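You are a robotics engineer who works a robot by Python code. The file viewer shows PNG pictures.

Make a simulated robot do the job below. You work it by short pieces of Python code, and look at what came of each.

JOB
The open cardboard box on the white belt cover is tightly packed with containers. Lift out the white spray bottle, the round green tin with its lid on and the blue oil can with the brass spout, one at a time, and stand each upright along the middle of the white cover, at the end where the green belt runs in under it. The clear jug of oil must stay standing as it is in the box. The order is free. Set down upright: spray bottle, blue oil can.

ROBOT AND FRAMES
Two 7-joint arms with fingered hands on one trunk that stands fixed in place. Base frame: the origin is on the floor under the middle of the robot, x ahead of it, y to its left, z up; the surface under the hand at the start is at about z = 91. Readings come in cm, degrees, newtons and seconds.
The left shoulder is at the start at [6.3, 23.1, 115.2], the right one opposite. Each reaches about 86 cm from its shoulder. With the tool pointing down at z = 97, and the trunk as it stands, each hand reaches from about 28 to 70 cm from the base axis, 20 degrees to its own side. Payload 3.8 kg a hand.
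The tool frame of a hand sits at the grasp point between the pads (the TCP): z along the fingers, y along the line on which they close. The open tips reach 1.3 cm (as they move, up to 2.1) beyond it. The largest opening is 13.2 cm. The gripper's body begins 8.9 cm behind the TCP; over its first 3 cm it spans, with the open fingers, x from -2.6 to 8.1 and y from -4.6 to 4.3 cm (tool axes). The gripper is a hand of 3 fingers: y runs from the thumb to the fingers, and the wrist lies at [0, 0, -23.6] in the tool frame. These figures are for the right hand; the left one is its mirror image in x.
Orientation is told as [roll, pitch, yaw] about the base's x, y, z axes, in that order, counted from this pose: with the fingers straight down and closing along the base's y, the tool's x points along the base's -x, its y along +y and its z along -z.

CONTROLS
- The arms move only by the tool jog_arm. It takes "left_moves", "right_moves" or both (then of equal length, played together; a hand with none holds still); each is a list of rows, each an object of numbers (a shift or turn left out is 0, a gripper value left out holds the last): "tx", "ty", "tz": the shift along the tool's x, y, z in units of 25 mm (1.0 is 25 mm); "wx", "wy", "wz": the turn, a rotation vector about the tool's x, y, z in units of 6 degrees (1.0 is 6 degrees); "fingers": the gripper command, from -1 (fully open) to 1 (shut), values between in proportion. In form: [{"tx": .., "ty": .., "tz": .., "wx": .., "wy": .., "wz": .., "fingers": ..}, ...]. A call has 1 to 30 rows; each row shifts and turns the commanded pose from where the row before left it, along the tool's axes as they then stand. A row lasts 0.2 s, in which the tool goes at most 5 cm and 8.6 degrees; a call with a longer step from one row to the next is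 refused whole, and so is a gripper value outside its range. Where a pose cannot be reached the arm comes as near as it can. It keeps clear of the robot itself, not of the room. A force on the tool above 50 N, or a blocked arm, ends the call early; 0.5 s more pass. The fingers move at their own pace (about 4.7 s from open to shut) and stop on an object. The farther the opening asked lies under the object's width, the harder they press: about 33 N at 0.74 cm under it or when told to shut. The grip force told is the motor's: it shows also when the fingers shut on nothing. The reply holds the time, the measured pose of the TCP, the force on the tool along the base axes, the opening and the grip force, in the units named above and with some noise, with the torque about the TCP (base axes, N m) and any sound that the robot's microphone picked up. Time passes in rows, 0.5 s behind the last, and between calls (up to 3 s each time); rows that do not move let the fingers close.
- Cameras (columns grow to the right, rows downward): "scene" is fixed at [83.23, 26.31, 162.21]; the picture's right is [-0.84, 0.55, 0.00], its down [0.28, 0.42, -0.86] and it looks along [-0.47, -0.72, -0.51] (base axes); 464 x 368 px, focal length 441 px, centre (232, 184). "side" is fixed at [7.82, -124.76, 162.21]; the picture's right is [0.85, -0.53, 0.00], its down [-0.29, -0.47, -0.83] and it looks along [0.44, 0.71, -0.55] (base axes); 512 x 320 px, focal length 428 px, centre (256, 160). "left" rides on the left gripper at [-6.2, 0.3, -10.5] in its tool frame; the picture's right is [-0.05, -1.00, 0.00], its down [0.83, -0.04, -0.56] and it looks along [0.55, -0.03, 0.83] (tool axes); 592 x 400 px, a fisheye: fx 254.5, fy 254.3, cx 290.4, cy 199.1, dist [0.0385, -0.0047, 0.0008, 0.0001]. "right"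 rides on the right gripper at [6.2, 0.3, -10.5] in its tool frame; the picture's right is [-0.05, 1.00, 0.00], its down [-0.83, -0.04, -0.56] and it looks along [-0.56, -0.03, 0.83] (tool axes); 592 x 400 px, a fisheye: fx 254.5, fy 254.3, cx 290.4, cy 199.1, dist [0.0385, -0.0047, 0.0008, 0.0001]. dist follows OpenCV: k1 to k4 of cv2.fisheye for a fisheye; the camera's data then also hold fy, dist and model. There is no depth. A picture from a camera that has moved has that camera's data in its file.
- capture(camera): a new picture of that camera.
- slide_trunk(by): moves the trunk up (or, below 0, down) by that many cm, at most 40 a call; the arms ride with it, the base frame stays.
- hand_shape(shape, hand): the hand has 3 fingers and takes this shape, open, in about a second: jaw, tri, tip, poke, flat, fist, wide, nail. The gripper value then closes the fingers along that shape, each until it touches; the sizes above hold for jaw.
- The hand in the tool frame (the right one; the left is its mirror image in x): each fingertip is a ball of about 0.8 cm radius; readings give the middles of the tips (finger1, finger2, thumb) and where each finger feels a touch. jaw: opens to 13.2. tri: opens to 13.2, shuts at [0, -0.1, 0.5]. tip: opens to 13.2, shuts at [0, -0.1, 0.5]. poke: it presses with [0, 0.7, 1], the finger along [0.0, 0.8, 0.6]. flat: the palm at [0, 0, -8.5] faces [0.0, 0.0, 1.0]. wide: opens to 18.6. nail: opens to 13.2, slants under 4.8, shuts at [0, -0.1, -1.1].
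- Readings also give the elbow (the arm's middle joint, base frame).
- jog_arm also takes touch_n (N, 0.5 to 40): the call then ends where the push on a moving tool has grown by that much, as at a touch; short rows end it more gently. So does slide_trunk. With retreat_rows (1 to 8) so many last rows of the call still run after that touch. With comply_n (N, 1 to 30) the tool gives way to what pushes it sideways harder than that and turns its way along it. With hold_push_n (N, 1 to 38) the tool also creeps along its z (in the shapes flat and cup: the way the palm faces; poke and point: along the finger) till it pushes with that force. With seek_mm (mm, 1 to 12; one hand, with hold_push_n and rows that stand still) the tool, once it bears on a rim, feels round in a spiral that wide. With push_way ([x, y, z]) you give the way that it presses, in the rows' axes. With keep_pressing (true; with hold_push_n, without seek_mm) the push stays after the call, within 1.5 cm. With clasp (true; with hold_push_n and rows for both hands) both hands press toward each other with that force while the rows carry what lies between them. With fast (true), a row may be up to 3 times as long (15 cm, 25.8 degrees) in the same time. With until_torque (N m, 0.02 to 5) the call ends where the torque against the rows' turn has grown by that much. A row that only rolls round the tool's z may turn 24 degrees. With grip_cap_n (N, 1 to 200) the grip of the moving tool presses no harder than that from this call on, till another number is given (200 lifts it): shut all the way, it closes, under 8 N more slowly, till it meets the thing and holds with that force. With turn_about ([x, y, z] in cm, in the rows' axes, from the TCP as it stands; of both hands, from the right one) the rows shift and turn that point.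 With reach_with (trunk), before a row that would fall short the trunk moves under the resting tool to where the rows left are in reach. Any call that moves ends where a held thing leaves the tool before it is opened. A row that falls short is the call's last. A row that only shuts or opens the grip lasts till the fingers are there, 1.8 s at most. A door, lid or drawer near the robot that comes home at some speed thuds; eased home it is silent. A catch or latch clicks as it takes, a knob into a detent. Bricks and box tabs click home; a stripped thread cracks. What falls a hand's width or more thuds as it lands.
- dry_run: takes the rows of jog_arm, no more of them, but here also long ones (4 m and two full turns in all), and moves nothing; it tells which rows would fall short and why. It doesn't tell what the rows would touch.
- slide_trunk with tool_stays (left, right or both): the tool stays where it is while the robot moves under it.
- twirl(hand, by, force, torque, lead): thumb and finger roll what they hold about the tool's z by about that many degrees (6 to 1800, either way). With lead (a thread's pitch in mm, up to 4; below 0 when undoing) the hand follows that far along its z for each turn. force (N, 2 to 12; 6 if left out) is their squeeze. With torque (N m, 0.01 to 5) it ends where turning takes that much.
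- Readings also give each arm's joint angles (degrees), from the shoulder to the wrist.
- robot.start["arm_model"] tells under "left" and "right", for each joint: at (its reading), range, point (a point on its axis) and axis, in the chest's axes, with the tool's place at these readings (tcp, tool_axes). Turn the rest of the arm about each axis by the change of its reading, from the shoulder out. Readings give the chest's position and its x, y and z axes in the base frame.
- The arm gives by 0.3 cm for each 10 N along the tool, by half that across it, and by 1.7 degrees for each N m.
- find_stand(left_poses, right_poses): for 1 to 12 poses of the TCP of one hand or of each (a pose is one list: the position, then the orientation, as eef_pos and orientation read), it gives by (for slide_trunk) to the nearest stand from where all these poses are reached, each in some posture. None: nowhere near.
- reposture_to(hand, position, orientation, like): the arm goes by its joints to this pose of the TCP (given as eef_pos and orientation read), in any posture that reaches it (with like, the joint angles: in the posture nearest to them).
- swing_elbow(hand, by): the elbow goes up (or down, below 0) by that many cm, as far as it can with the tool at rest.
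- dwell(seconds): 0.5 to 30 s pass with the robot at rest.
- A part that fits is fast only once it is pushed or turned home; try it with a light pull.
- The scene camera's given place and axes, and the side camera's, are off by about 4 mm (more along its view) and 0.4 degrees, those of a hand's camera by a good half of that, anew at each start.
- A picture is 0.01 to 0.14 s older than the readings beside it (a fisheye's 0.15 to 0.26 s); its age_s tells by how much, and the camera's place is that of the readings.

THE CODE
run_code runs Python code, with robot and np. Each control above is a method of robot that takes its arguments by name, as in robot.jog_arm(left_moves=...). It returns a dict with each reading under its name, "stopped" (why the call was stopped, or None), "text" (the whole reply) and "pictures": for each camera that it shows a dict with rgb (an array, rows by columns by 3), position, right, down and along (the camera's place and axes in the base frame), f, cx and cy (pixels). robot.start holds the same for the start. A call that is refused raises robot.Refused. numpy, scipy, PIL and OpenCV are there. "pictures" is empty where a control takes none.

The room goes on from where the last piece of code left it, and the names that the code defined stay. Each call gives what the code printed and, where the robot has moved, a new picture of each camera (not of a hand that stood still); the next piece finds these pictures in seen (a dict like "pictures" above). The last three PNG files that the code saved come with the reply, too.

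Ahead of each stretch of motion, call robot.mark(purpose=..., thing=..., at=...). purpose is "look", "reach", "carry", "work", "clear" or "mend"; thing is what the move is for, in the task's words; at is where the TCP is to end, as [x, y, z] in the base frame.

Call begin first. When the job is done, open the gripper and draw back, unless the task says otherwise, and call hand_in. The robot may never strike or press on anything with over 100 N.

Request:
begin()

```text
The code runs in /workdir/runs/start0.
t: 0.0
left_eef_pos: [29.91, -5.02, 126.42]
left_orientation: [0.0, -0.1, 0.0]
left_wrist_force: [-1.2, 0.9, -0.9]
left_ft_torque: [0.01, -0.01, -0.01]
left_opening: 13.2
left_grasp_force: 0.1
left_shape: jaw
left_fingertips: [[-1.21, 7.44, 0.57], [1.21, 7.37, 0.52], [-0.02, -7.51, 0.39]]
left_joint angles: [155.8, 37.6, -71.6, 82.0, -43.2, 107.0, -0.2]
left_elbow: [27.9, 22.84, 139.34]
right_eef_pos: [29.6, -42.1, 124.6]
right_orientation: [0.0, 0.1, 0.0]
right_wrist_force: [-1.1, 0.7, 0.0]
right_ft_torque: [0.0, 0.0, -0.02]
right_opening: 13.2
right_grasp_force: 0.0
right_shape: jaw
right_fingertips: [[1.19, 7.39, 0.52], [-1.18, 7.38, 0.45], [0.01, -7.55, 0.41]]
right_joint angles: [49.7, 134.2, 0.1, 93.6, -43.6, 114.8, 107.5]
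right_elbow: [4.09, -48.27, 133.7]
trunk travel left (down, up): [-42.4, 5.8]
chest position: [2.39, 0.1, 112.64]
chest axes: [[0.9384, -0.0002, -0.3455], [0.0002, 1.0, 0.0], [0.3455, -0.0001, 0.9384]]
at 0 s; pictures: scene, right, left, side
```

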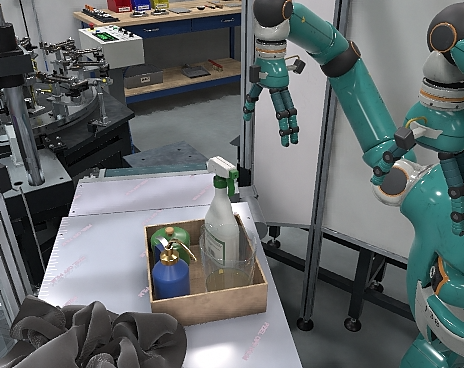

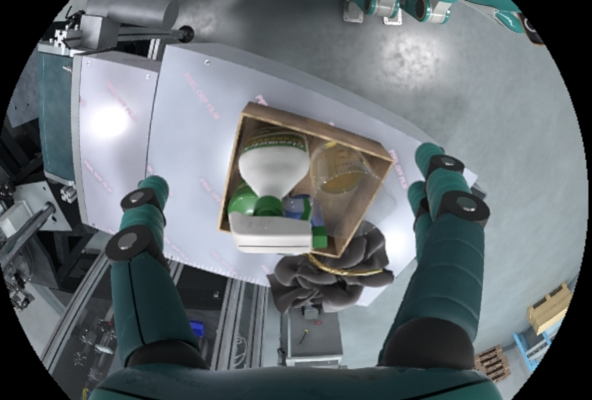

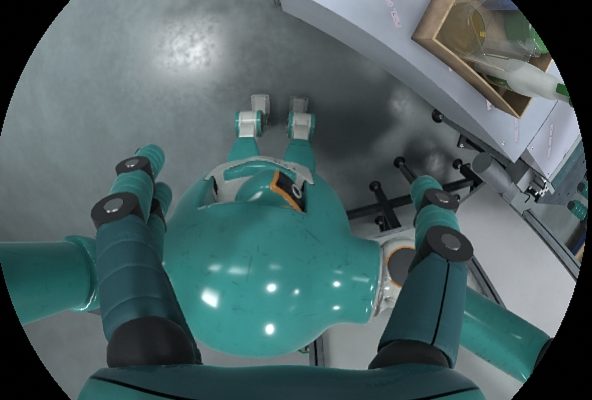

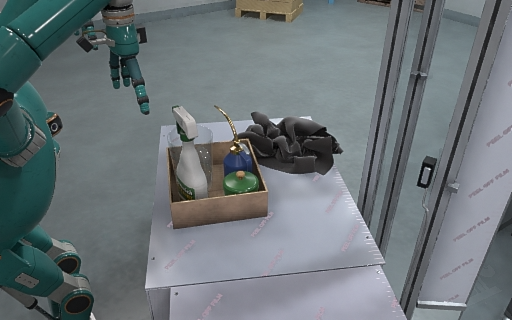

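```python
from PIL import Image
import cv2, json
S=robot.start
print(S.keys())
P0=S['pictures']
for k,p in P0.items():
    print(k,{a:(b if a!='rgb' else b.shape) for a,b in p.items()})
print(S['arm_model'])
def big(p,name,box=None,s=3):
    im=Image.fromarray(p['rgb'])
    if box: im=im.crop(box)
    im=im.resize((im.width*s,im.height*s),Image.LANCZOS); im.save(name)
big(P0['scene'],'a.png',(40,130,320,368),4)
big(P0['side'],'b.png',(130,80,400,320),4)
big(P0['right'],'c.png',(20,10,480,330),3)
```

```text
dict_keys(['stopped', 'text', 't', 'left_eef_pos', 'left_orientation', 'left_wrist_force', 'left_ft_torque', 'left_opening', 'left_grasp_force', 'left_shape', 'left_fingertips', 'left_joint angles', 'left_elbow', 'right_eef_pos', 'right_orientation', 'right_wrist_force', 'right_ft_torque', 'right_opening', 'right_grasp_force', 'right_shape', 'right_fingertips', 'right_joint angles', 'right_elbow', 'trunk travel left (down, up)', 'chest position', 'chest axes', 'pictures', 'arm_model'])
scene {'position': array([ 83.23,  26.31, 162.21]), 'right': array([-0.837 ,  0.5472,  0.    ]), 'down': array([ 0.2767,  0.4232, -0.8627]), 'along': array([-0.4721, -0.7221, -0.5057]), 'f': 440.6, 'cx': 232.0, 'cy': 184.0, 'age_s': 0.085, 'rgb': (368, 464, 3)}
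right {'position': array([ 23.34, -41.82, 135.04]), 'right': array([ 0.0522,  0.9986, -0.    ]), 'down': array([ 0.8302, -0.0433,  0.5557]), 'along': array([ 0.555 , -0.029 , -0.8314]), 'f': 254.5, 'cx': 290.4, 'cy': 199.1, 'fy': 254.3, 'dist': array([ 0.0385, -0.0047,  0.0008,  0.0001]), 'model': 'fisheye', 'age_s': 0.202, 'rgb': (400, 592, 3)}
left {'position': array([ 36.22,  -4.74, 136.96]), 'right': array([ 0.0512, -0.9986,  0.0025]), 'down': array([-0.831 , -0.0412,  0.5547]), 'along': array([-0.5539, -0.0305, -0.832 ]), 'f': 254.5, 'cx': 290.4, 'cy': 199.1, 'fy': 254.3, 'dist': array([ 0.0385, -0.0047,  0.0008,  0.0001]), 'model': 'fisheye', 'age_s': 0.199, 'rgb': (400, 592, 3)}
side {'position': array([   7.82, -124.76,  162.21]), 'right': array([ 0.8472, -0.5313,  0.    ]), 'down': array([-0.2937, -0.4684, -0.8332]), 'along': array([ 0.4427,  0.7059, -0.5529]), 'f': 428.0, 'cx': 256.0, 'cy': 160.0, 'age_s': 0.098, 'rgb': (320, 512, 3)}
{'left': {'at': [155.85, 37.65, -71.56, 81.98, -43.21, 107.05, -0.21], 'range': [[-66.0, 170.0], [-23.0, 147.0], [-147.0, 147.0], [2.0, 144.0], [-164.0, 164.0], [-115.0, 115.0], [-172.0, 172.0]], 'point': [[2.0, 17.39, 0.0], [2.83, 23.14, 3.73], [6.54, 23.92, 12.63], [14.74, 22.87, 33.83], [15.0, 14.41, 39.1], [13.02, -4.94, 44.7], [14.92, -4.94, 39.54]], 'axis': [[0.0, -0.9553, -0.2955], [-0.9124, -0.1209, 0.3909], [-0.3834, -0.0813, -0.92], [0.9109, -0.1981, -0.3621], [0.0979, 0.9559, -0.2769], [0.9384, 0.004, 0.3455], [-0.3455, 0.0005, 0.9384]], 'slides': [False, False, False, False, False, False, False], 'tcp': [21.18, -4.95, 22.52], 'tool_axes': [[-0.9384, -0.0003, -0.3455], [-0.0001, 1.0, -0.0005], [0.3455, -0.0005, -0.9384]]}, 'right': {'at': [49.7, 134.18, 0.05, 93.58, -43.59, 114.84, 107.54], 'range': [[-66.0, 170.0], [-23.0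, 147.0], [-147.0, 147.0], [2.0, 144.0], [-164.0, 164.0], [-115.0, 115.0], [-172.0, 172.0]], 'point': [[2.0, -17.39, 0.0], [3.56, -24.08, 0.69], [0.21, -31.47, 5.95], [-5.69, -48.06, 20.38], [-0.25, -47.67, 28.72], [13.24, -42.14, 42.76], [15.15, -42.14, 37.6]], 'axis': [[0.0, -0.9553, 0.2955], [-0.6468, -0.2254, -0.7286], [-0.3461, -0.7645, 0.5438], [-0.6802, 0.6037, 0.4158], [0.6666, 0.2733, 0.6936], [-0.2824, 0.9536, -0.1044], [0.3461, -0.0002, -0.9382]], 'slides': [False, False, False, False, False, False, False], 'tcp': [21.42, -42.15, 20.58], 'tool_axes': [[-0.9382, 0.0004, -0.3461], [0.0004, 1.0, -0.0001], [0.3461, -0.0002, -0.9382]]}}
at 0 s; pictures: a.png, b.png, c.png
```

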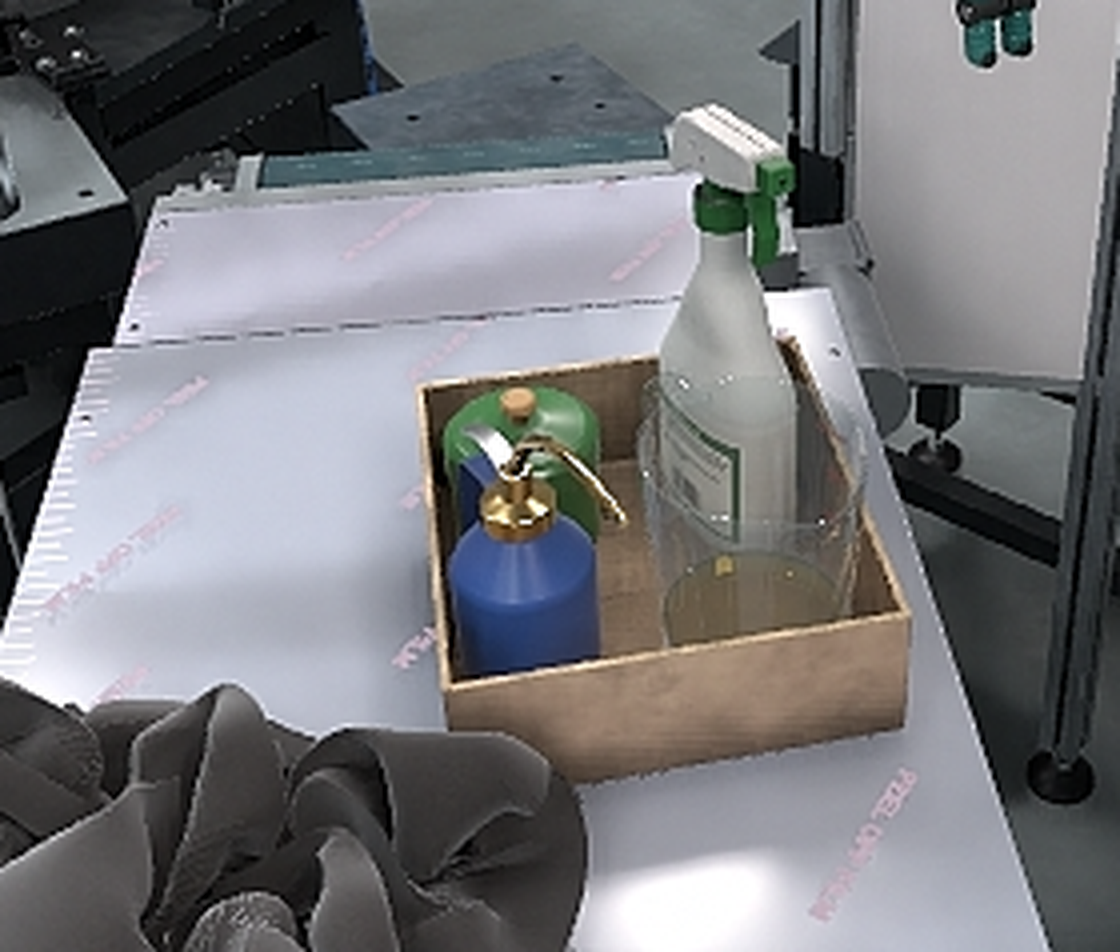

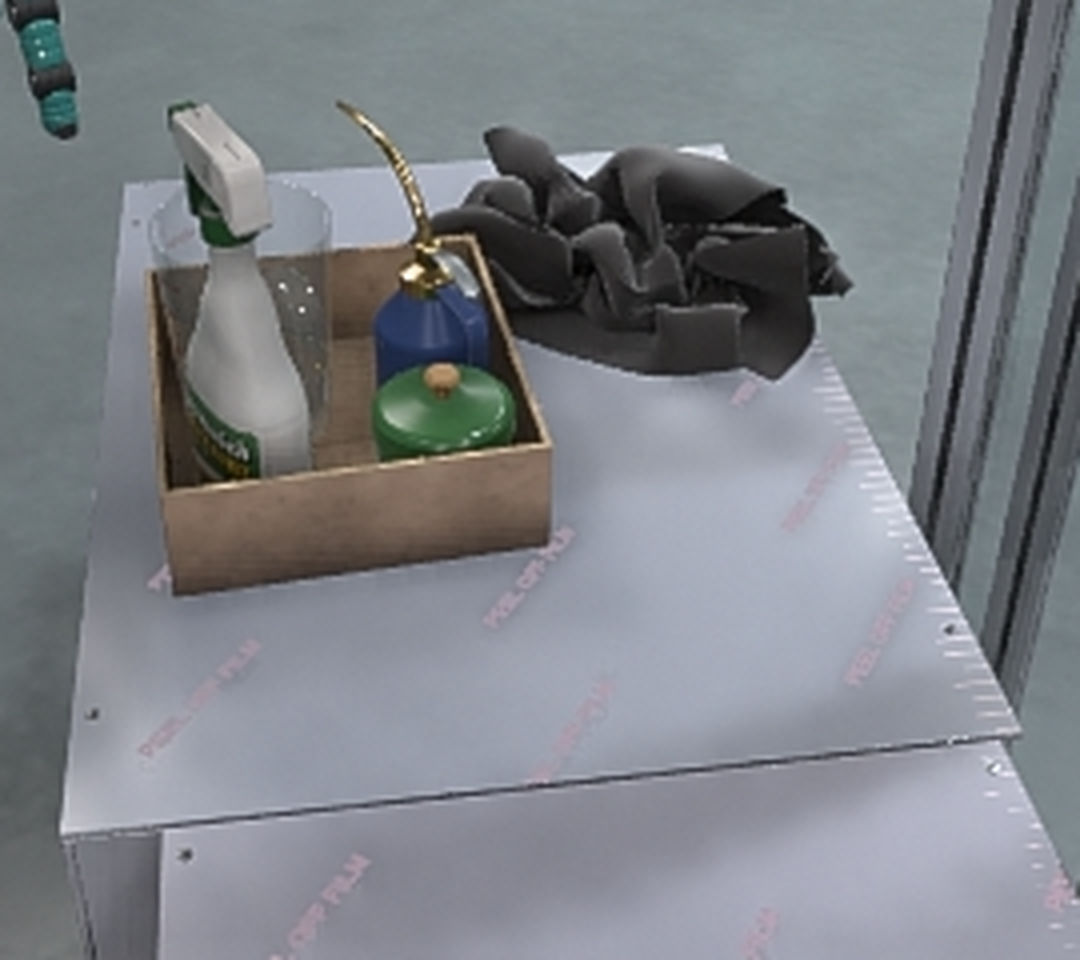

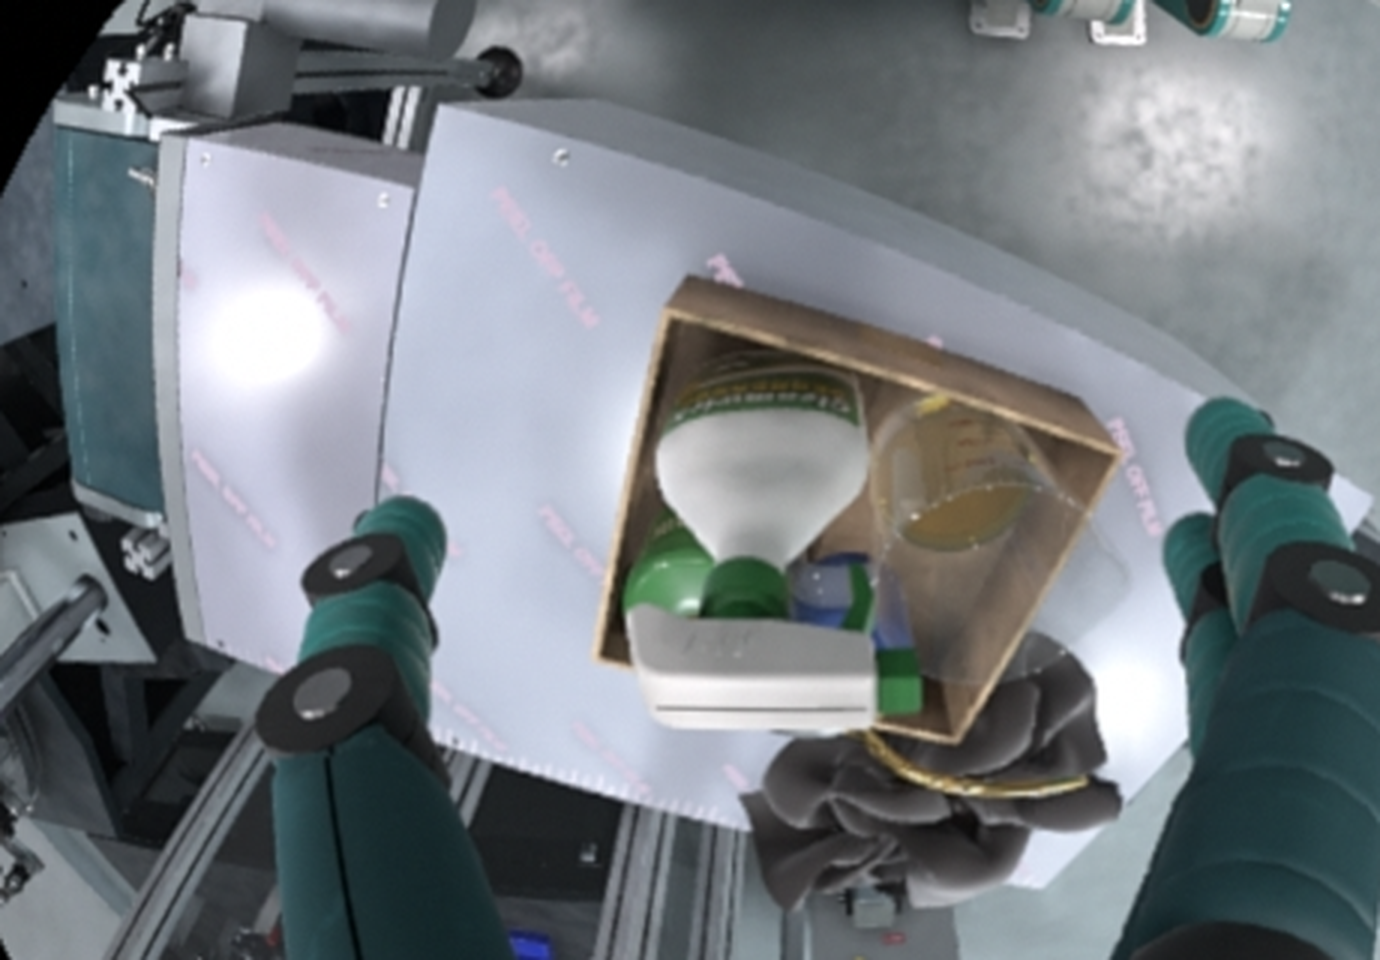

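```python
def ray(p,uv):
    u,v=uv
    if p.get('model')=='fisheye':
        K=np.array([[p['f'],0,p['cx']],[0,p['fy'],p['cy']],[0,0,1.]])
        xd=(u-p['cx'])/p['f']; yd=(v-p['cy'])/p['fy']; td=np.hypot(xd,yd); k=p['dist']; t=td
        for i in range(20): t=td/(1+k[0]*t**2+k[1]*t**4+k[2]*t**6+k[3]*t**8)
        d=np.array([xd/td*np.sin(t),yd/td*np.sin(t),np.cos(t)]) if td>1e-9 else np.array([0,0,1.])
    else:
        d=np.array([(u-p['cx'])/p['f'],(v-p['cy'])/p['f'],1])
    d=d[0]*np.array(p['right'])+d[1]*np.array(p['down'])+d[2]*np.array(p['along'])
    return np.array(p['position'],float),d/np.linalg.norm(d)
def proj(p,X):
    d=np.array(X,float)-p['position']; x,y,z=d@p['right'],d@p['down'],d@p['along']
    if p.get('model')=='fisheye':
        r=np.hypot(x,y); t=np.arctan2(r,z); k=p['dist']; td=t*(1+k[0]*t**2+k[1]*t**4+k[2]*t**6+k[3]*t**8)
        return np.array([p['cx']+p['f']*td*x/r,p['cy']+p['fy']*td*y/r])
    return np.array([p['cx']+p['f']*x/z,p['cy']+p['f']*y/z])
def tri(*obs):
    A=np.zeros((3,3));b=np.zeros(3);rs=[]
    for p,uv in obs:
        o,d=ray(p,uv);M=np.eye(3)-np.outer(d,d);A+=M;b+=M@o;rs.append((o,M))
    X=np.linalg.solve(A,b)
    return X.round(2),[round(float(np.linalg.norm(M@(X-o))),2) for o,M in rs]
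def onz(p,uv,z):
    o,d=ray(p,uv); return (o+d*(z-o[2])/d[2]).round(2)
sc,sd,rt,lf=P0['scene'],P0['side'],P0['right'],P0['left']
A=lambda x,y:(sc,(40+x/4-.5,130+y/4-.5)); B=lambda x,y:(sd,(130+x/4-.5,80+y/4-.5)); C=lambda x,y:(rt,(20+x/3-.5,10+y/3-.5))
print('main corner near robot,belt end',tri(A(830,290),B(62,836),C(440,103)))
print('main corner far,belt end',tri(A(90,350),B(1020,736)))
print('screw main near',tri(A(835,352),B(92,714),C(561,156)))
print('screw main far',tri(A(85,417),B(951,629)))
print('screw low far',tri(A(134,327),B(994,768)))
print('screw low near',tri(B(186,855),C(384,200)))
print('screw low far end',tri(A(163,222),C(221,644)))
print('box top corners')
print(tri(A(790,342),B(166,492),C(668,312)))
print(tri(A(420,386),B(549,444),C(598,658)))
print(tri(A(446,688),B(472,236),C(955,741)))
print(tri(A(908,614),B(149,271),C(1120,455)))
print('box bottom',tri(B(175,595),C(690,277)), tri(A(903,729),C(1080,397)))
print('knob',tri(A(517,402),B(442,376)))
print('oil cap',tri(A(518,508),B(425,276)))
print('spout tip',tri(A(624,522),B(338,103),C(1086,783)))
print('nozzle',tri(A(782,177),B(181,110),C(920,680)))
print('collar',tri(A(720,212),B(228,232),C(745,590)))
```

```text
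main corner near robot,belt end (array([ 19.73, -62.79,  91.66]), [0.27, 0.16, 0.29])
main corner far,belt end (array([ 66.96, -84.4 ,  91.77]), [0.58, 0.58])
screw main near (array([ 24.08, -55.85,  91.9 ]), [0.18, 0.16, 0.23])
screw main far (array([ 69.42, -76.44,  92.  ]), [0.5, 0.5])
screw low far (array([ 63.72, -85.41,  92.01]), [0.43, 0.43])
screw low near (array([ 24.7 , -67.36,  91.49]), [0.08, 0.08])
screw low far end (array([ 57.96, -98.21,  92.05]), [0.6, 0.6])
box top corners
(array([ 32.09, -49.31,  99.57]), [0.21, 0.09, 0.17])
(array([ 53.35, -57.21,  99.54]), [0.5, 0.15, 0.4])
(array([ 62.07, -34.08,  99.38]), [0.35, 0.25, 0.21])
(array([ 40.54, -26.14,  99.46]), [0.04, 0.1, 0.1])
box bottom (array([ 31.87, -49.22,  91.65]), [0.16, 0.16]) (array([ 40.51, -25.98,  91.32]), [0.07, 0.07])
knob (array([ 50.13, -50.47, 101.61]), [0.29, 0.29])
oil cap (array([ 54.52, -41.  , 102.36]), [0.41, 0.41])
spout tip (array([ 54.58, -29.02, 109.89]), [0.32, 0.25, 0.08])
nozzle (array([ 39.15, -39.6 , 117.99]), [0.27, 0.06, 0.27])
collar (array([ 39.12, -45.43, 112.9 ]), [0.52, 0.21, 0.41])
at 0 s; pictures: none, as the robot has not moved
```

```python
def avg(cam,n=6):
    ps=[robot.capture(camera=cam)['pictures'][cam] for i in range(n)]
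    p=dict(ps[-1]); p['rgb']=np.mean([q['rgb'].astype(float) for q in ps],0).round().astype(np.uint8)
    for k in ['position','right','down','along']: p[k]=np.mean([q[k] for q in ps],0)
    return p
sc,sd,rt,lf=[avg(c) for c in ['scene','side','right','left']]
print(rt['position'],lf['position'])
big(sc,'a.png',(135,205,225,305),10)
big(sd,'b.png',(195,100,285,205),10)
big(lf,'c.png',(392,0,592,150),6)
```

```text
[ 23.34 -41.82 135.04] [ 36.22  -4.74 136.96]
at 0 s; pictures: a.png, b.png, c.png
```

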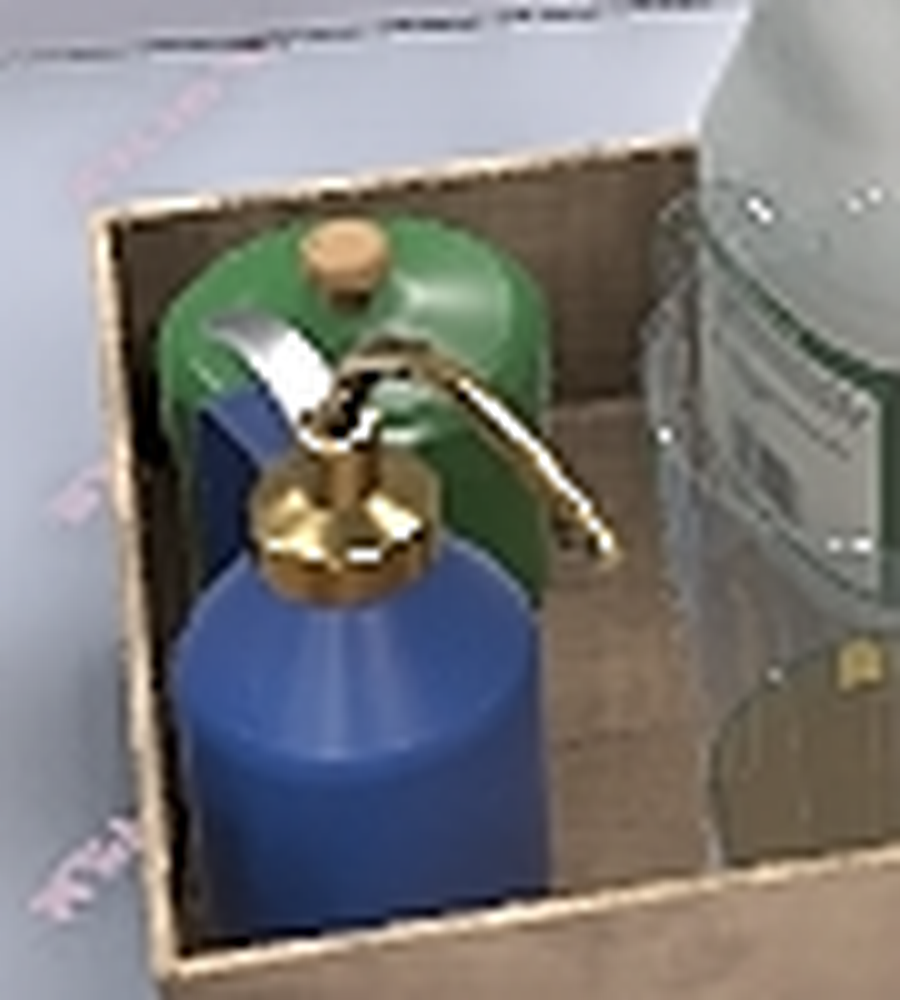

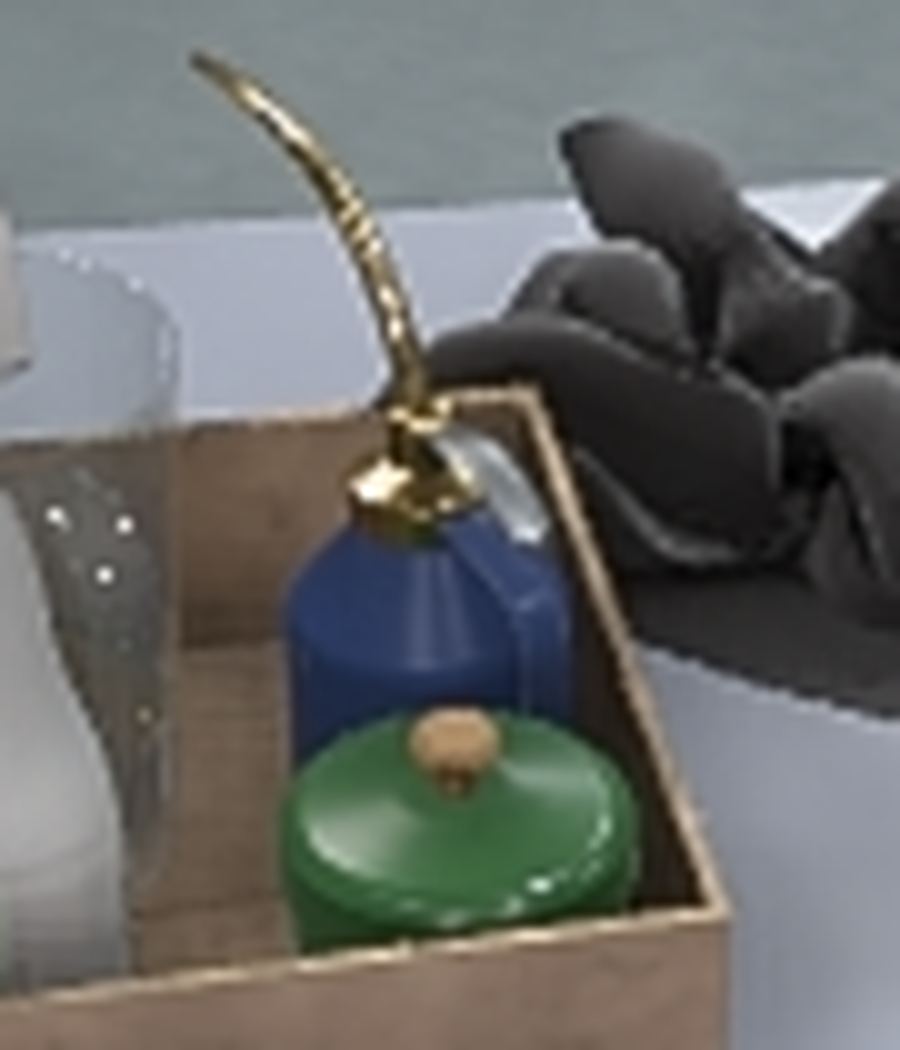

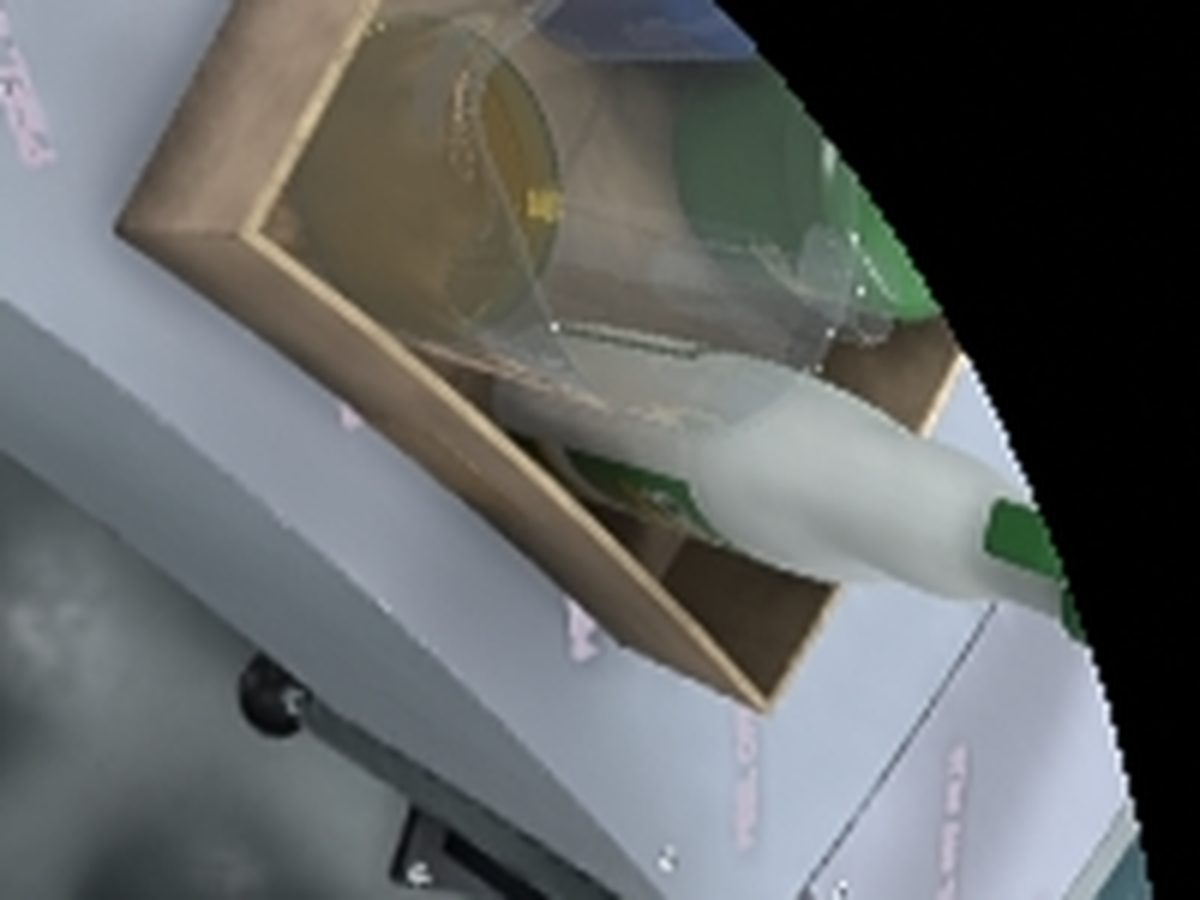

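```python
big(sc,'a.png',(180,145,290,325),6)
big(sd,'b.png',(155,95,230,235),8)
big(rt,'c.png',(205,90,410,285),6)
```

```text
at 0 s; pictures: a.png, b.png, c.png
```

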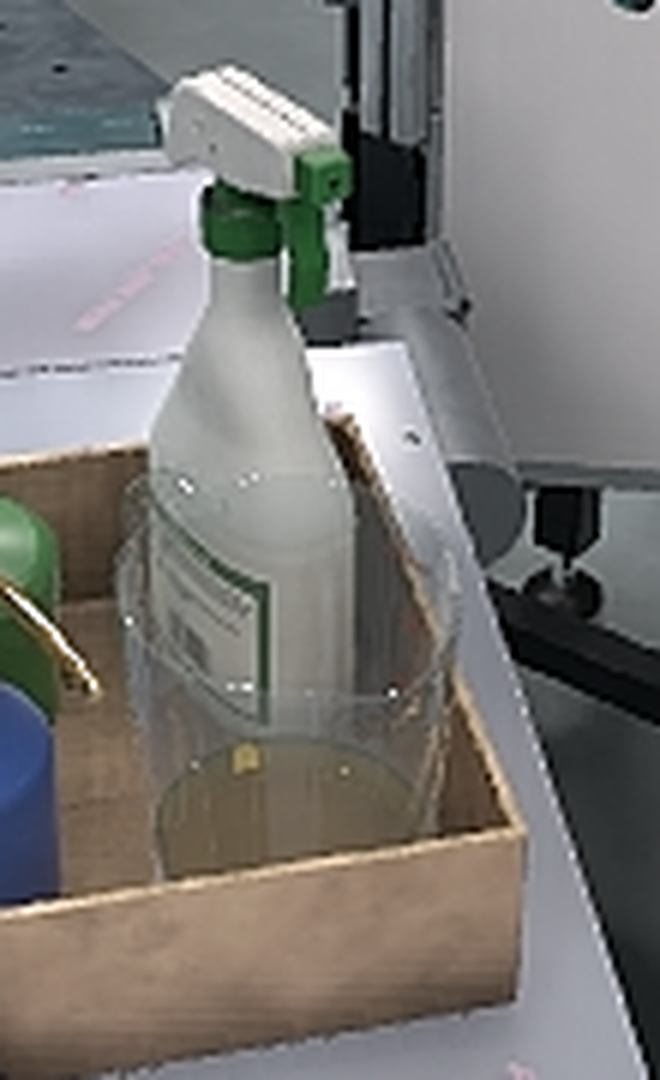

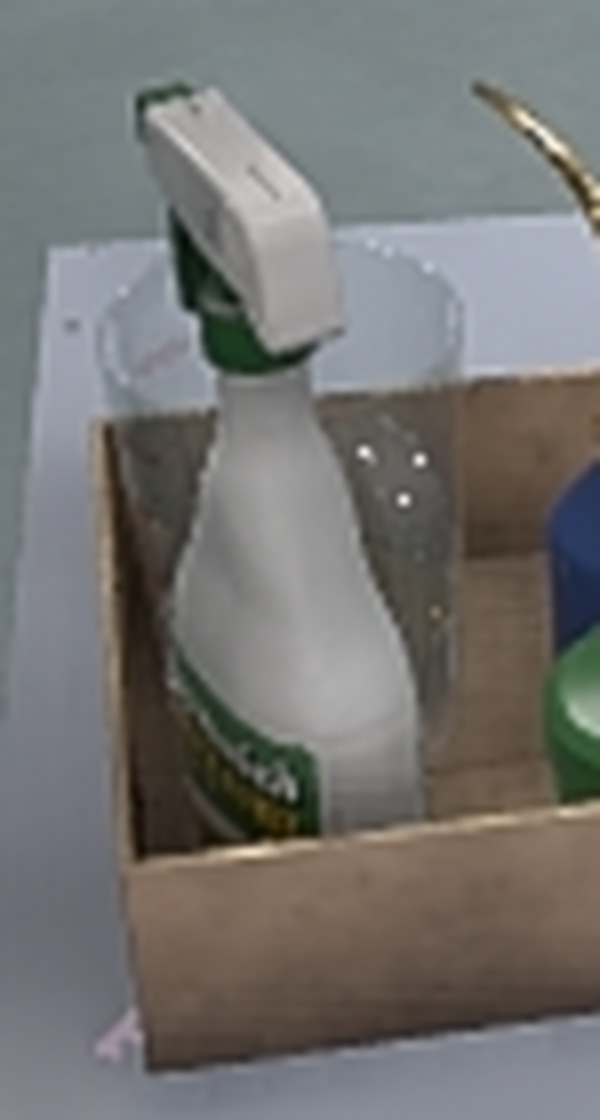

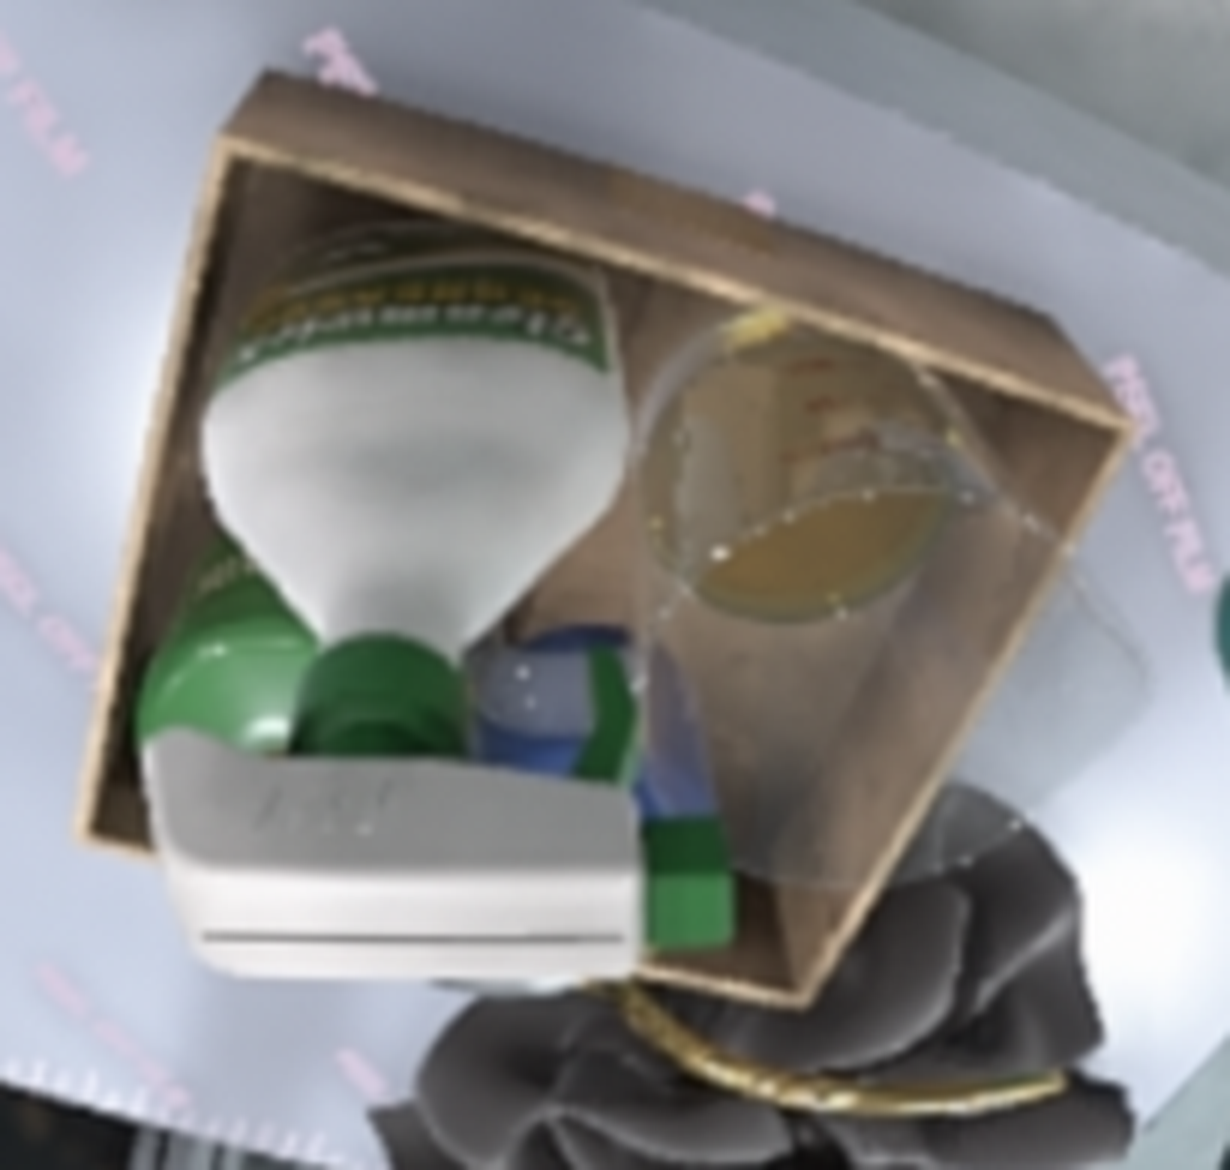

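```python
big(sc,'a.png',(230,20,330,160),7)
big(sd,'b.png',(70,0,170,125),8)
big(lf,'c.png',(230,0,592,260),3)
```

```text
at 0 s; pictures: a.png, b.png, c.png
```

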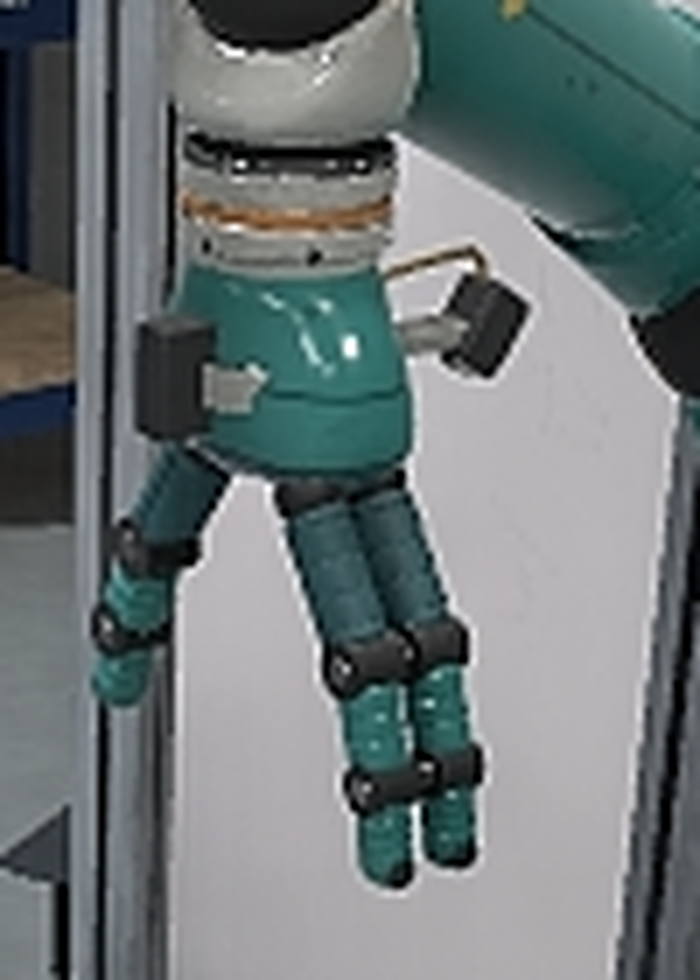

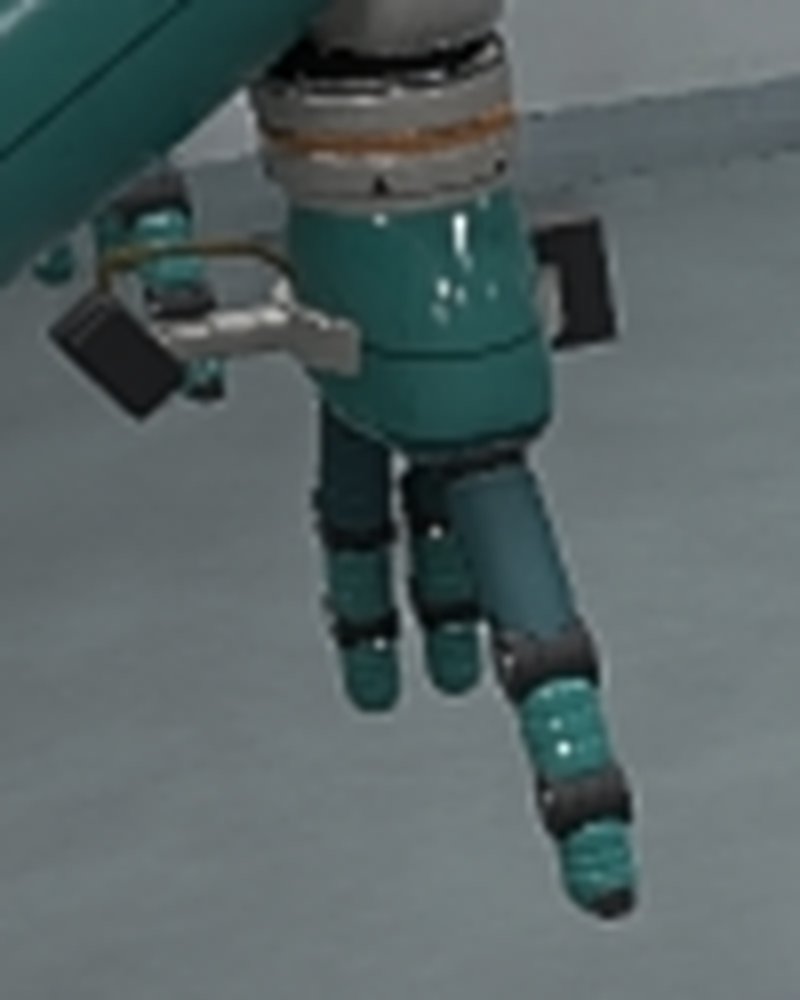

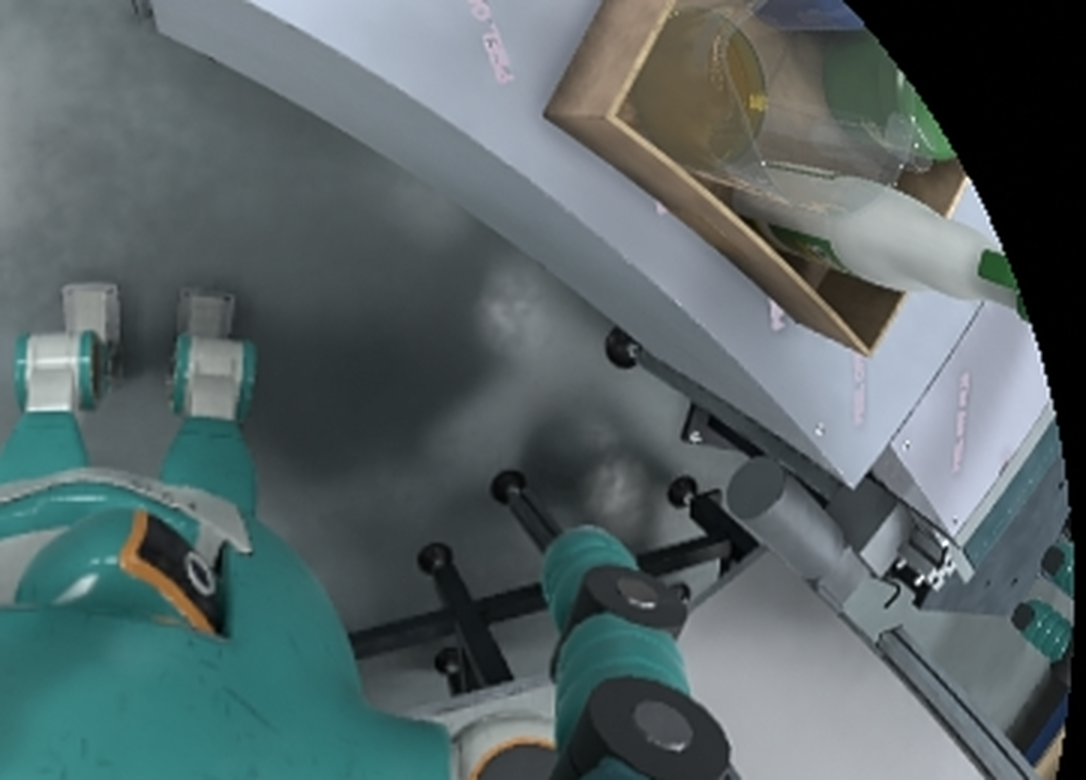

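```python
from scipy.optimize import least_squares
from scipy.spatial.transform import Rotation as Rot
def crop(n,x0,y0,s): return lambda x,y:(n,(x0+x/s,y0+y/s))
a1=crop('sc',40,130,4); b1=crop('sd',130,80,4); c1=crop('rt',20,10,3)
a2=crop('sc',135,205,10); b2=crop('sd',195,100,10); l2=crop('lf',392,0,6)
a3=crop('sc',180,145,6); b3=crop('sd',155,95,8); c3=crop('rt',205,90,6)
a4=crop('sc',230,20,7); b4=crop('sd',70,0,8); l4=crop('lf',230,0,3)
OBS={
'N':[a3(404,343),b1(62,836),c1(440,103),l4(853,487)],
'F':[a1(90,350),b1(1020,736)],
'N2':[b3(50,246),l4(152,3)],
'F2':[b1(722,144),c1(1045,886)],
's1':[a3(412,437),b1(92,714),c1(561,156),l2(668,858)],
's2':[a1(85,417),b1(951,629)],
's3':[a1(134,327),b1(994,768)],
's4':[b1(186,855),c1(384,200),l2(841,888)],
's5':[a1(163,222),c1(221,644)],
's6':[c1(205,159),l4(955,521)],
'b1':[a3(343,417),b3(133,866),c3(224,143),l2(765,706)],
'b2':[a2(100,216),b2(720,914),c3(86,838)],
'b3':[a2(167,974),b2(530,395),c3(805,1001)],
'b4':[a3(521,829),b3(98,423),c3(1127,428),l2(251,234)],
'bb1':[b3(147,1073),c3(267,68)],
'bb4':[a3(516,998),c3(1050,312),l2(115,231)],
'bb2':[b1(551,543)],
'knob':[a2(346,252),b2(455,741)],
'tip':[a2(612,558),b2(193,58),c3(1066,1080)],
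'f1':[a4(451,843),b4(371,686)],
'f2':[a4(386,863),b4(453,668)],
'th':[a4(119,683),b4(599,883)],
}
cams0=dict(sc=sc,sd=sd,rt=rt,lf=lf)
tcp0=np.array(S['right_eef_pos']); R0=np.diag([-1.,1,-1])
known={k:tcp0+R0@np.array(t) for k,t in zip(['f1','f2','th'],S['right_fingertips'])}
flat=['N','F','N2','F2','bb1','bb4','bb2']
def adj(p,d):
    q=dict(p); R=Rot.from_rotvec(np.radians(d[3:])).as_matrix(); q['position']=p['position']+d[:3]
    for k in ['right','down','along']: q[k]=R@p[k]
    return q
names=list(OBS)
def run(off):
    X0=[tri(*[(cams0[c],np.array(uv)-off) for c,uv in OBS[n]])[0] if len(OBS[n])>1 else onz(cams0[OBS[n][0][0]],OBS[n][0][1],91.5) for n in names]
    def f(x,show=False):
        r=[];cs={}
        for i,c in enumerate(cams0):
            d=x[6*i:6*i+6]; cs[c]=adj(cams0[c],d); s=(.35,.3) if i<2 else (.2,.2)
            r+=list(d[:3]/s[0])+list(d[3:]/s[1])
        X=dict(zip(names,x[26:].reshape(-1,3)))
        for n in names:
            for c,uv in OBS[n]:
                e=proj(cs[c],X[n])-(np.array(uv)-off); r+=list(e/.35)
                if show and np.linalg.norm(e)>.6: print(n,c,e.round(2))
            if n in known: r+=list((X[n]-known[n])/.12)
            if n in flat: r.append((X[n][2]-x[24])/.05)
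            if n in ['b1','b2','b3','b4']: r.append((X[n][2]-x[25])/.05)
        return (np.array(r),cs,X) if show else np.array(r)
    s=least_squares(f,np.r_[np.zeros(24),91.5,99.5,np.ravel(X0)],loss='soft_l1')
    r,cs,X=f(s.x,True); print(off,s.cost,s.x[:24].reshape(4,6).round(2),s.x[24:26]); return cs,X,s.x
cs,X,xs=run(0.0)
cs,X,xs=run(0.5)
for n in X: print(n,X[n].round(2))
for uv in [(304,324),(352,324)]: print(onz(sc,uv,0))
```

```text
N2 sd [-7.99  7.79]
b1 sd [-0.53  0.32]
bb1 sd [0.54 0.26]
0.0 66.61404348097619 [[-0.29 -0.36 -0.39  0.23 -0.28  0.03]
 [ 0.3  -0.18  0.57 -0.19  0.03  0.07]
 [-0.07  0.1   0.09  0.   -0.22 -0.22]
 [ 0.15  0.12  0.08  0.1  -0.03  0.04]] [91.13580374 99.09184353]
N2 sd [-7.93  7.77]
b1 sd [-0.53  0.3 ]
bb1 sd [0.57 0.26]
bb4 lf [-0.3   0.53]
0.5 66.80033426701765 [[-0.33 -0.36 -0.41  0.29 -0.3  -0.01]
 [ 0.3  -0.21  0.58 -0.26  0.05  0.02]
 [-0.06  0.14  0.1   0.05 -0.32 -0.18]
 [ 0.11  0.1   0.13  0.02  0.01  0.04]] [91.1255748  99.08853985]
N [ 19.97 -62.66  91.09]
F [ 67.39 -84.27  91.13]
N2 [44.51 -2.64 91.14]
F2 [ 96.42 -20.31  91.11]
s1 [ 24.37 -55.69  91.24]
s2 [ 69.85 -76.29  91.42]
s3 [ 64.2  -85.27  91.35]
s4 [ 24.92 -67.43  91.26]
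s5 [ 58.13 -98.35  91.44]
s6 [ 18.91 -80.18  91.69]
b1 [ 32.32 -49.18  99.09]
b2 [ 53.76 -57.09  99.1 ]
b3 [ 62.52 -33.76  99.08]
b4 [ 40.96 -25.88  99.08]
bb1 [ 32.1  -49.24  91.15]
bb4 [ 40.83 -25.7   91.13]
bb2 [ 54.14 -57.09  91.13]
knob [ 50.5  -50.08 101.17]
tip [ 55.05 -28.6  109.6 ]
f1 [ 28.42 -34.72 124.07]
f2 [ 30.76 -34.73 124.07]
th [ 29.59 -49.65 124.19]
[-25.13 -77.32   0.  ]
[-44.1  -64.92   0.  ]
at 0 s; pictures: none, as the robot has not moved
```

```python
OBS['N2']=[b3(50,246)]
cs,X,xs=run(0.0)
for n in X: print(n,X[n].round(2))
dcam=dict(scene=xs[0:6],side=xs[6:12])
# hand cam correction in camera frame
def camR(p): return np.array([p['right'],p['down'],p['along']]).T
dh=np.r_[camR(rt).T@xs[12:15],camR(rt).T@xs[15:18]]
def fix(p,name):
    if name in dcam: return adj(p,dcam[name])
    return adj(p,np.r_[camR(p)@dh[:3],camR(p)@dh[3:]])
T=lambda *o: tri(*[(cs[c],uv) for c,uv in o])
print('seam back',T(a3(218,76),c3(203,937)))
print('seam front',T(a3(307,134),c3(624,941),b3(190,103)))
print('nozzle top near corner',T(a3(352,158),c3(733,875),b3(138,93)))
print('head back low near',T(b3(272,353),c3(145,742)))
print('head back low far',T(b3(345,330),a3(166,160)))
print('trigger tip',T(a3(308,305),c3(603,650),l2(992,525)))
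def fitcirc(obs,x0):
    def f(x):
        r=[]
        for c,uv in obs:
            t=np.linspace(0,2*np.pi,721)
            pts=np.array([proj(cs[c],[x[0]+x[3]*np.cos(a),x[1]+x[3]*np.sin(a),x[2]]) for a in t[::4]])
            r.append(cv2.pointPolygonTest((pts*100).astype(np.float32),(uv[0]*100,uv[1]*100),True)/100)
        return r
    s=least_squares(f,x0,diff_step=1e-3); return s.x.round(2),np.round(s.fun,2)
print('tin lid',fitcirc([a2(158,345),a2(549,325),a2(200,266),a2(260,228),a2(420,217),a2(500,256),b2(283,830),b2(638,820),b2(320,756),b2(380,720),b2(540,716),b2(600,752)],[50.5,-50,99,4.2]))
print('can shoulder',fitcirc([a2(173,675),a2(541,635),a2(230,748),a2(350,772),a2(470,732),b2(286,612),b2(350,666),b2(430,677),b2(500,664)],[55,-40.7,99,3.6]))
print('cap',fitcirc([a2(248,510),a2(441,495),a2(300,555),a2(370,556),b2(347,487),b2(483,487),b2(415,523)],[55,-40.7,102,1.8]))
print('jug rim',fitcirc([a3(240,690),a3(330,705),a3(395,690),a3(130,622),a3(117,570),a3(457,580),a3(300,470),b3(97,345),b3(465,325),b3(380,245),b3(122,290),c3(720,553),c3(868,492),c3(1030,520),c3(637,685),c3(840,887),c3(970,860),l2(720,432),l2(820,368)],[44,-35,107,5.5]))
print('oil',fitcirc([a3(157,830),a3(290,738),a3(200,762),a3(400,775),c3(790,622),c3(690,585),c3(900,572),c3(952,490),l2(560,180),l2(430,15),l2(520,290)],[44,-35,94,4.5]))
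```

```text
F2 rt [-0.1   0.59]
b1 sd [-0.58  0.33]
b4 rt [ 0.45 -0.44]
bb1 sd [0.51 0.36]
0.0 21.755491855744378 [[-0.25 -0.35 -0.38  0.24 -0.26  0.03]
 [ 0.14 -0.15  0.36 -0.09 -0.07 -0.01]
 [-0.08  0.1   0.1   0.04 -0.27 -0.17]
 [ 0.13  0.12  0.05  0.1   0.02  0.13]] [91.14507727 99.12161799]
N [ 20.02 -62.63  91.12]
F [ 67.39 -84.19  91.14]
N2 [48.91  1.19 91.15]
F2 [ 96.67 -20.13  91.13]
s1 [ 24.41 -55.65  91.29]
s2 [ 69.87 -76.22  91.44]
s3 [ 64.2  -85.19  91.36]
s4 [ 24.97 -67.38  91.3 ]
s5 [ 58.17 -98.16  91.53]
s6 [ 19.01 -80.06  91.79]
b1 [ 32.34 -49.15  99.12]
b2 [ 53.79 -57.04  99.13]
b3 [ 62.57 -33.7   99.11]
b4 [ 40.96 -25.84  99.12]
bb1 [ 32.14 -49.21  91.17]
bb4 [ 40.84 -25.66  91.16]
bb2 [ 54.2  -57.02  91.15]
knob [ 50.53 -50.03 101.19]
tip [ 55.08 -28.54 109.64]
f1 [ 28.42 -34.72 124.08]
f2 [ 30.77 -34.73 124.09]
th [ 29.59 -49.65 124.19]
seam back (array([ 39.52, -47.26, 118.14]), [0.28, 0.28])
seam front (array([ 39.77, -40.93, 118.44]), [0.17, 0.1, 0.16])
nozzle top near corner (array([ 38.94, -39.21, 118.11]), [0.06, 0.03, 0.05])
head back low near (array([ 38.5 , -48.89, 114.53]), [0.09, 0.09])
head back low far (array([ 40.83, -48.52, 114.27]), [0.03, 0.03])
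trigger tip (array([ 39.48, -40.96, 111.42]), [0.05, 0.21, 0.17])
tin lid (array([ 50.59, -50.08,  99.01,   4.46]), array([ 0.33, -0.68, -0.13, -0.56, -0.03,  0.71,  0.18, -0.08,  0.38,
       -0.18, -0.38,  0.28]))
can shoulder (array([ 55.1 , -40.66,  98.63,   3.87]), array([ 0.05, -0.14, -0.05, -0.13,  0.2 ,  0.1 , -0.01, -0.03,  0.03]))
cap (array([ 54.96, -40.74, 102.47,   1.97]), array([-0.41,  0.14,  0.03,  0.01, -0.06,  0.79, -0.55]))
jug rim (array([ 44.87, -33.99, 105.99,   5.98]), array([ 0.38, -1.99, -2.52,  1.3 ,  0.49,  1.33, -0.98, -0.  ,  0.07,
        0.08, -0.17, -0.07,  0.72,  1.06, -0.15,  0.28,  0.12, -0.31,
       -1.53]))
oil (array([ 44.9 , -34.17,  94.73,   4.74]), array([ 0.23,  0.29,  0.28, -0.64, -0.48,  0.15,  0.75, -0.01, -0.66,
       -0.36,  0.47]))
at 0 s; pictures: none, as the robot has not moved
```

```python
from PIL import ImageDraw
ZS=91.15
def circ(x,y,z,r,r2=None,ang=0,n=2):
    t=np.linspace(0,2*np.pi,61); r2=r2 or r; c,s=np.cos(np.radians(ang)),np.sin(np.radians(ang))
    a=r*np.sign(np.cos(t))*abs(np.cos(t))**(2/n); b=r2*np.sign(np.sin(t))*abs(np.sin(t))**(2/n)
    return np.c_[x+c*a-s*b,y+s*a+c*b,z+0*t]
def over(p,name,box,s,curves):
    im=Image.fromarray(p['rgb']).crop(box); im=im.resize((im.width*s,im.height*s),Image.LANCZOS); d=ImageDraw.Draw(im)
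    for cv in curves:
        pts=[tuple((proj(p,x)-box[:2])*s) for x in cv]
        if len(pts)==1: d.ellipse([pts[0][0]-3,pts[0][1]-3,pts[0][0]+3,pts[0][1]+3],fill='red')
        else: d.line(pts,fill='red',width=1)
    im.save(name)
print('handle',T(a3(135,480),c3(480,660),l2(865,330),b3(400,440)))
cur=[circ(50.55,-50.06,99,4.4),circ(50.55,-50.06,91.5,4.15),circ(55.05,-40.7,98.6,3.85),circ(55.05,-40.7,102.4,1.95),circ(55.05,-40.7,101.2,1.95),circ(44.87,-34,106,6),
 circ(39.6,-44.9,112.3,1.65),circ(39.6,-44.9,103,5,3.1,88,2.6),circ(39.6,-44.9,91.5,5,3.1,88,2.6)]
over(cs['sc'],'a.png',(135,145,290,325),6,cur)
over(cs['sd'],'b.png',(155,95,285,235),8,cur)
over(cs['rt'],'c.png',(205,90,410,285),6,cur)
```

```text
handle (array([ 44.57, -43.07, 104.96]), [1.04, 0.89, 0.89, 1.29])
at 0 s; pictures: a.png, b.png, c.png
```

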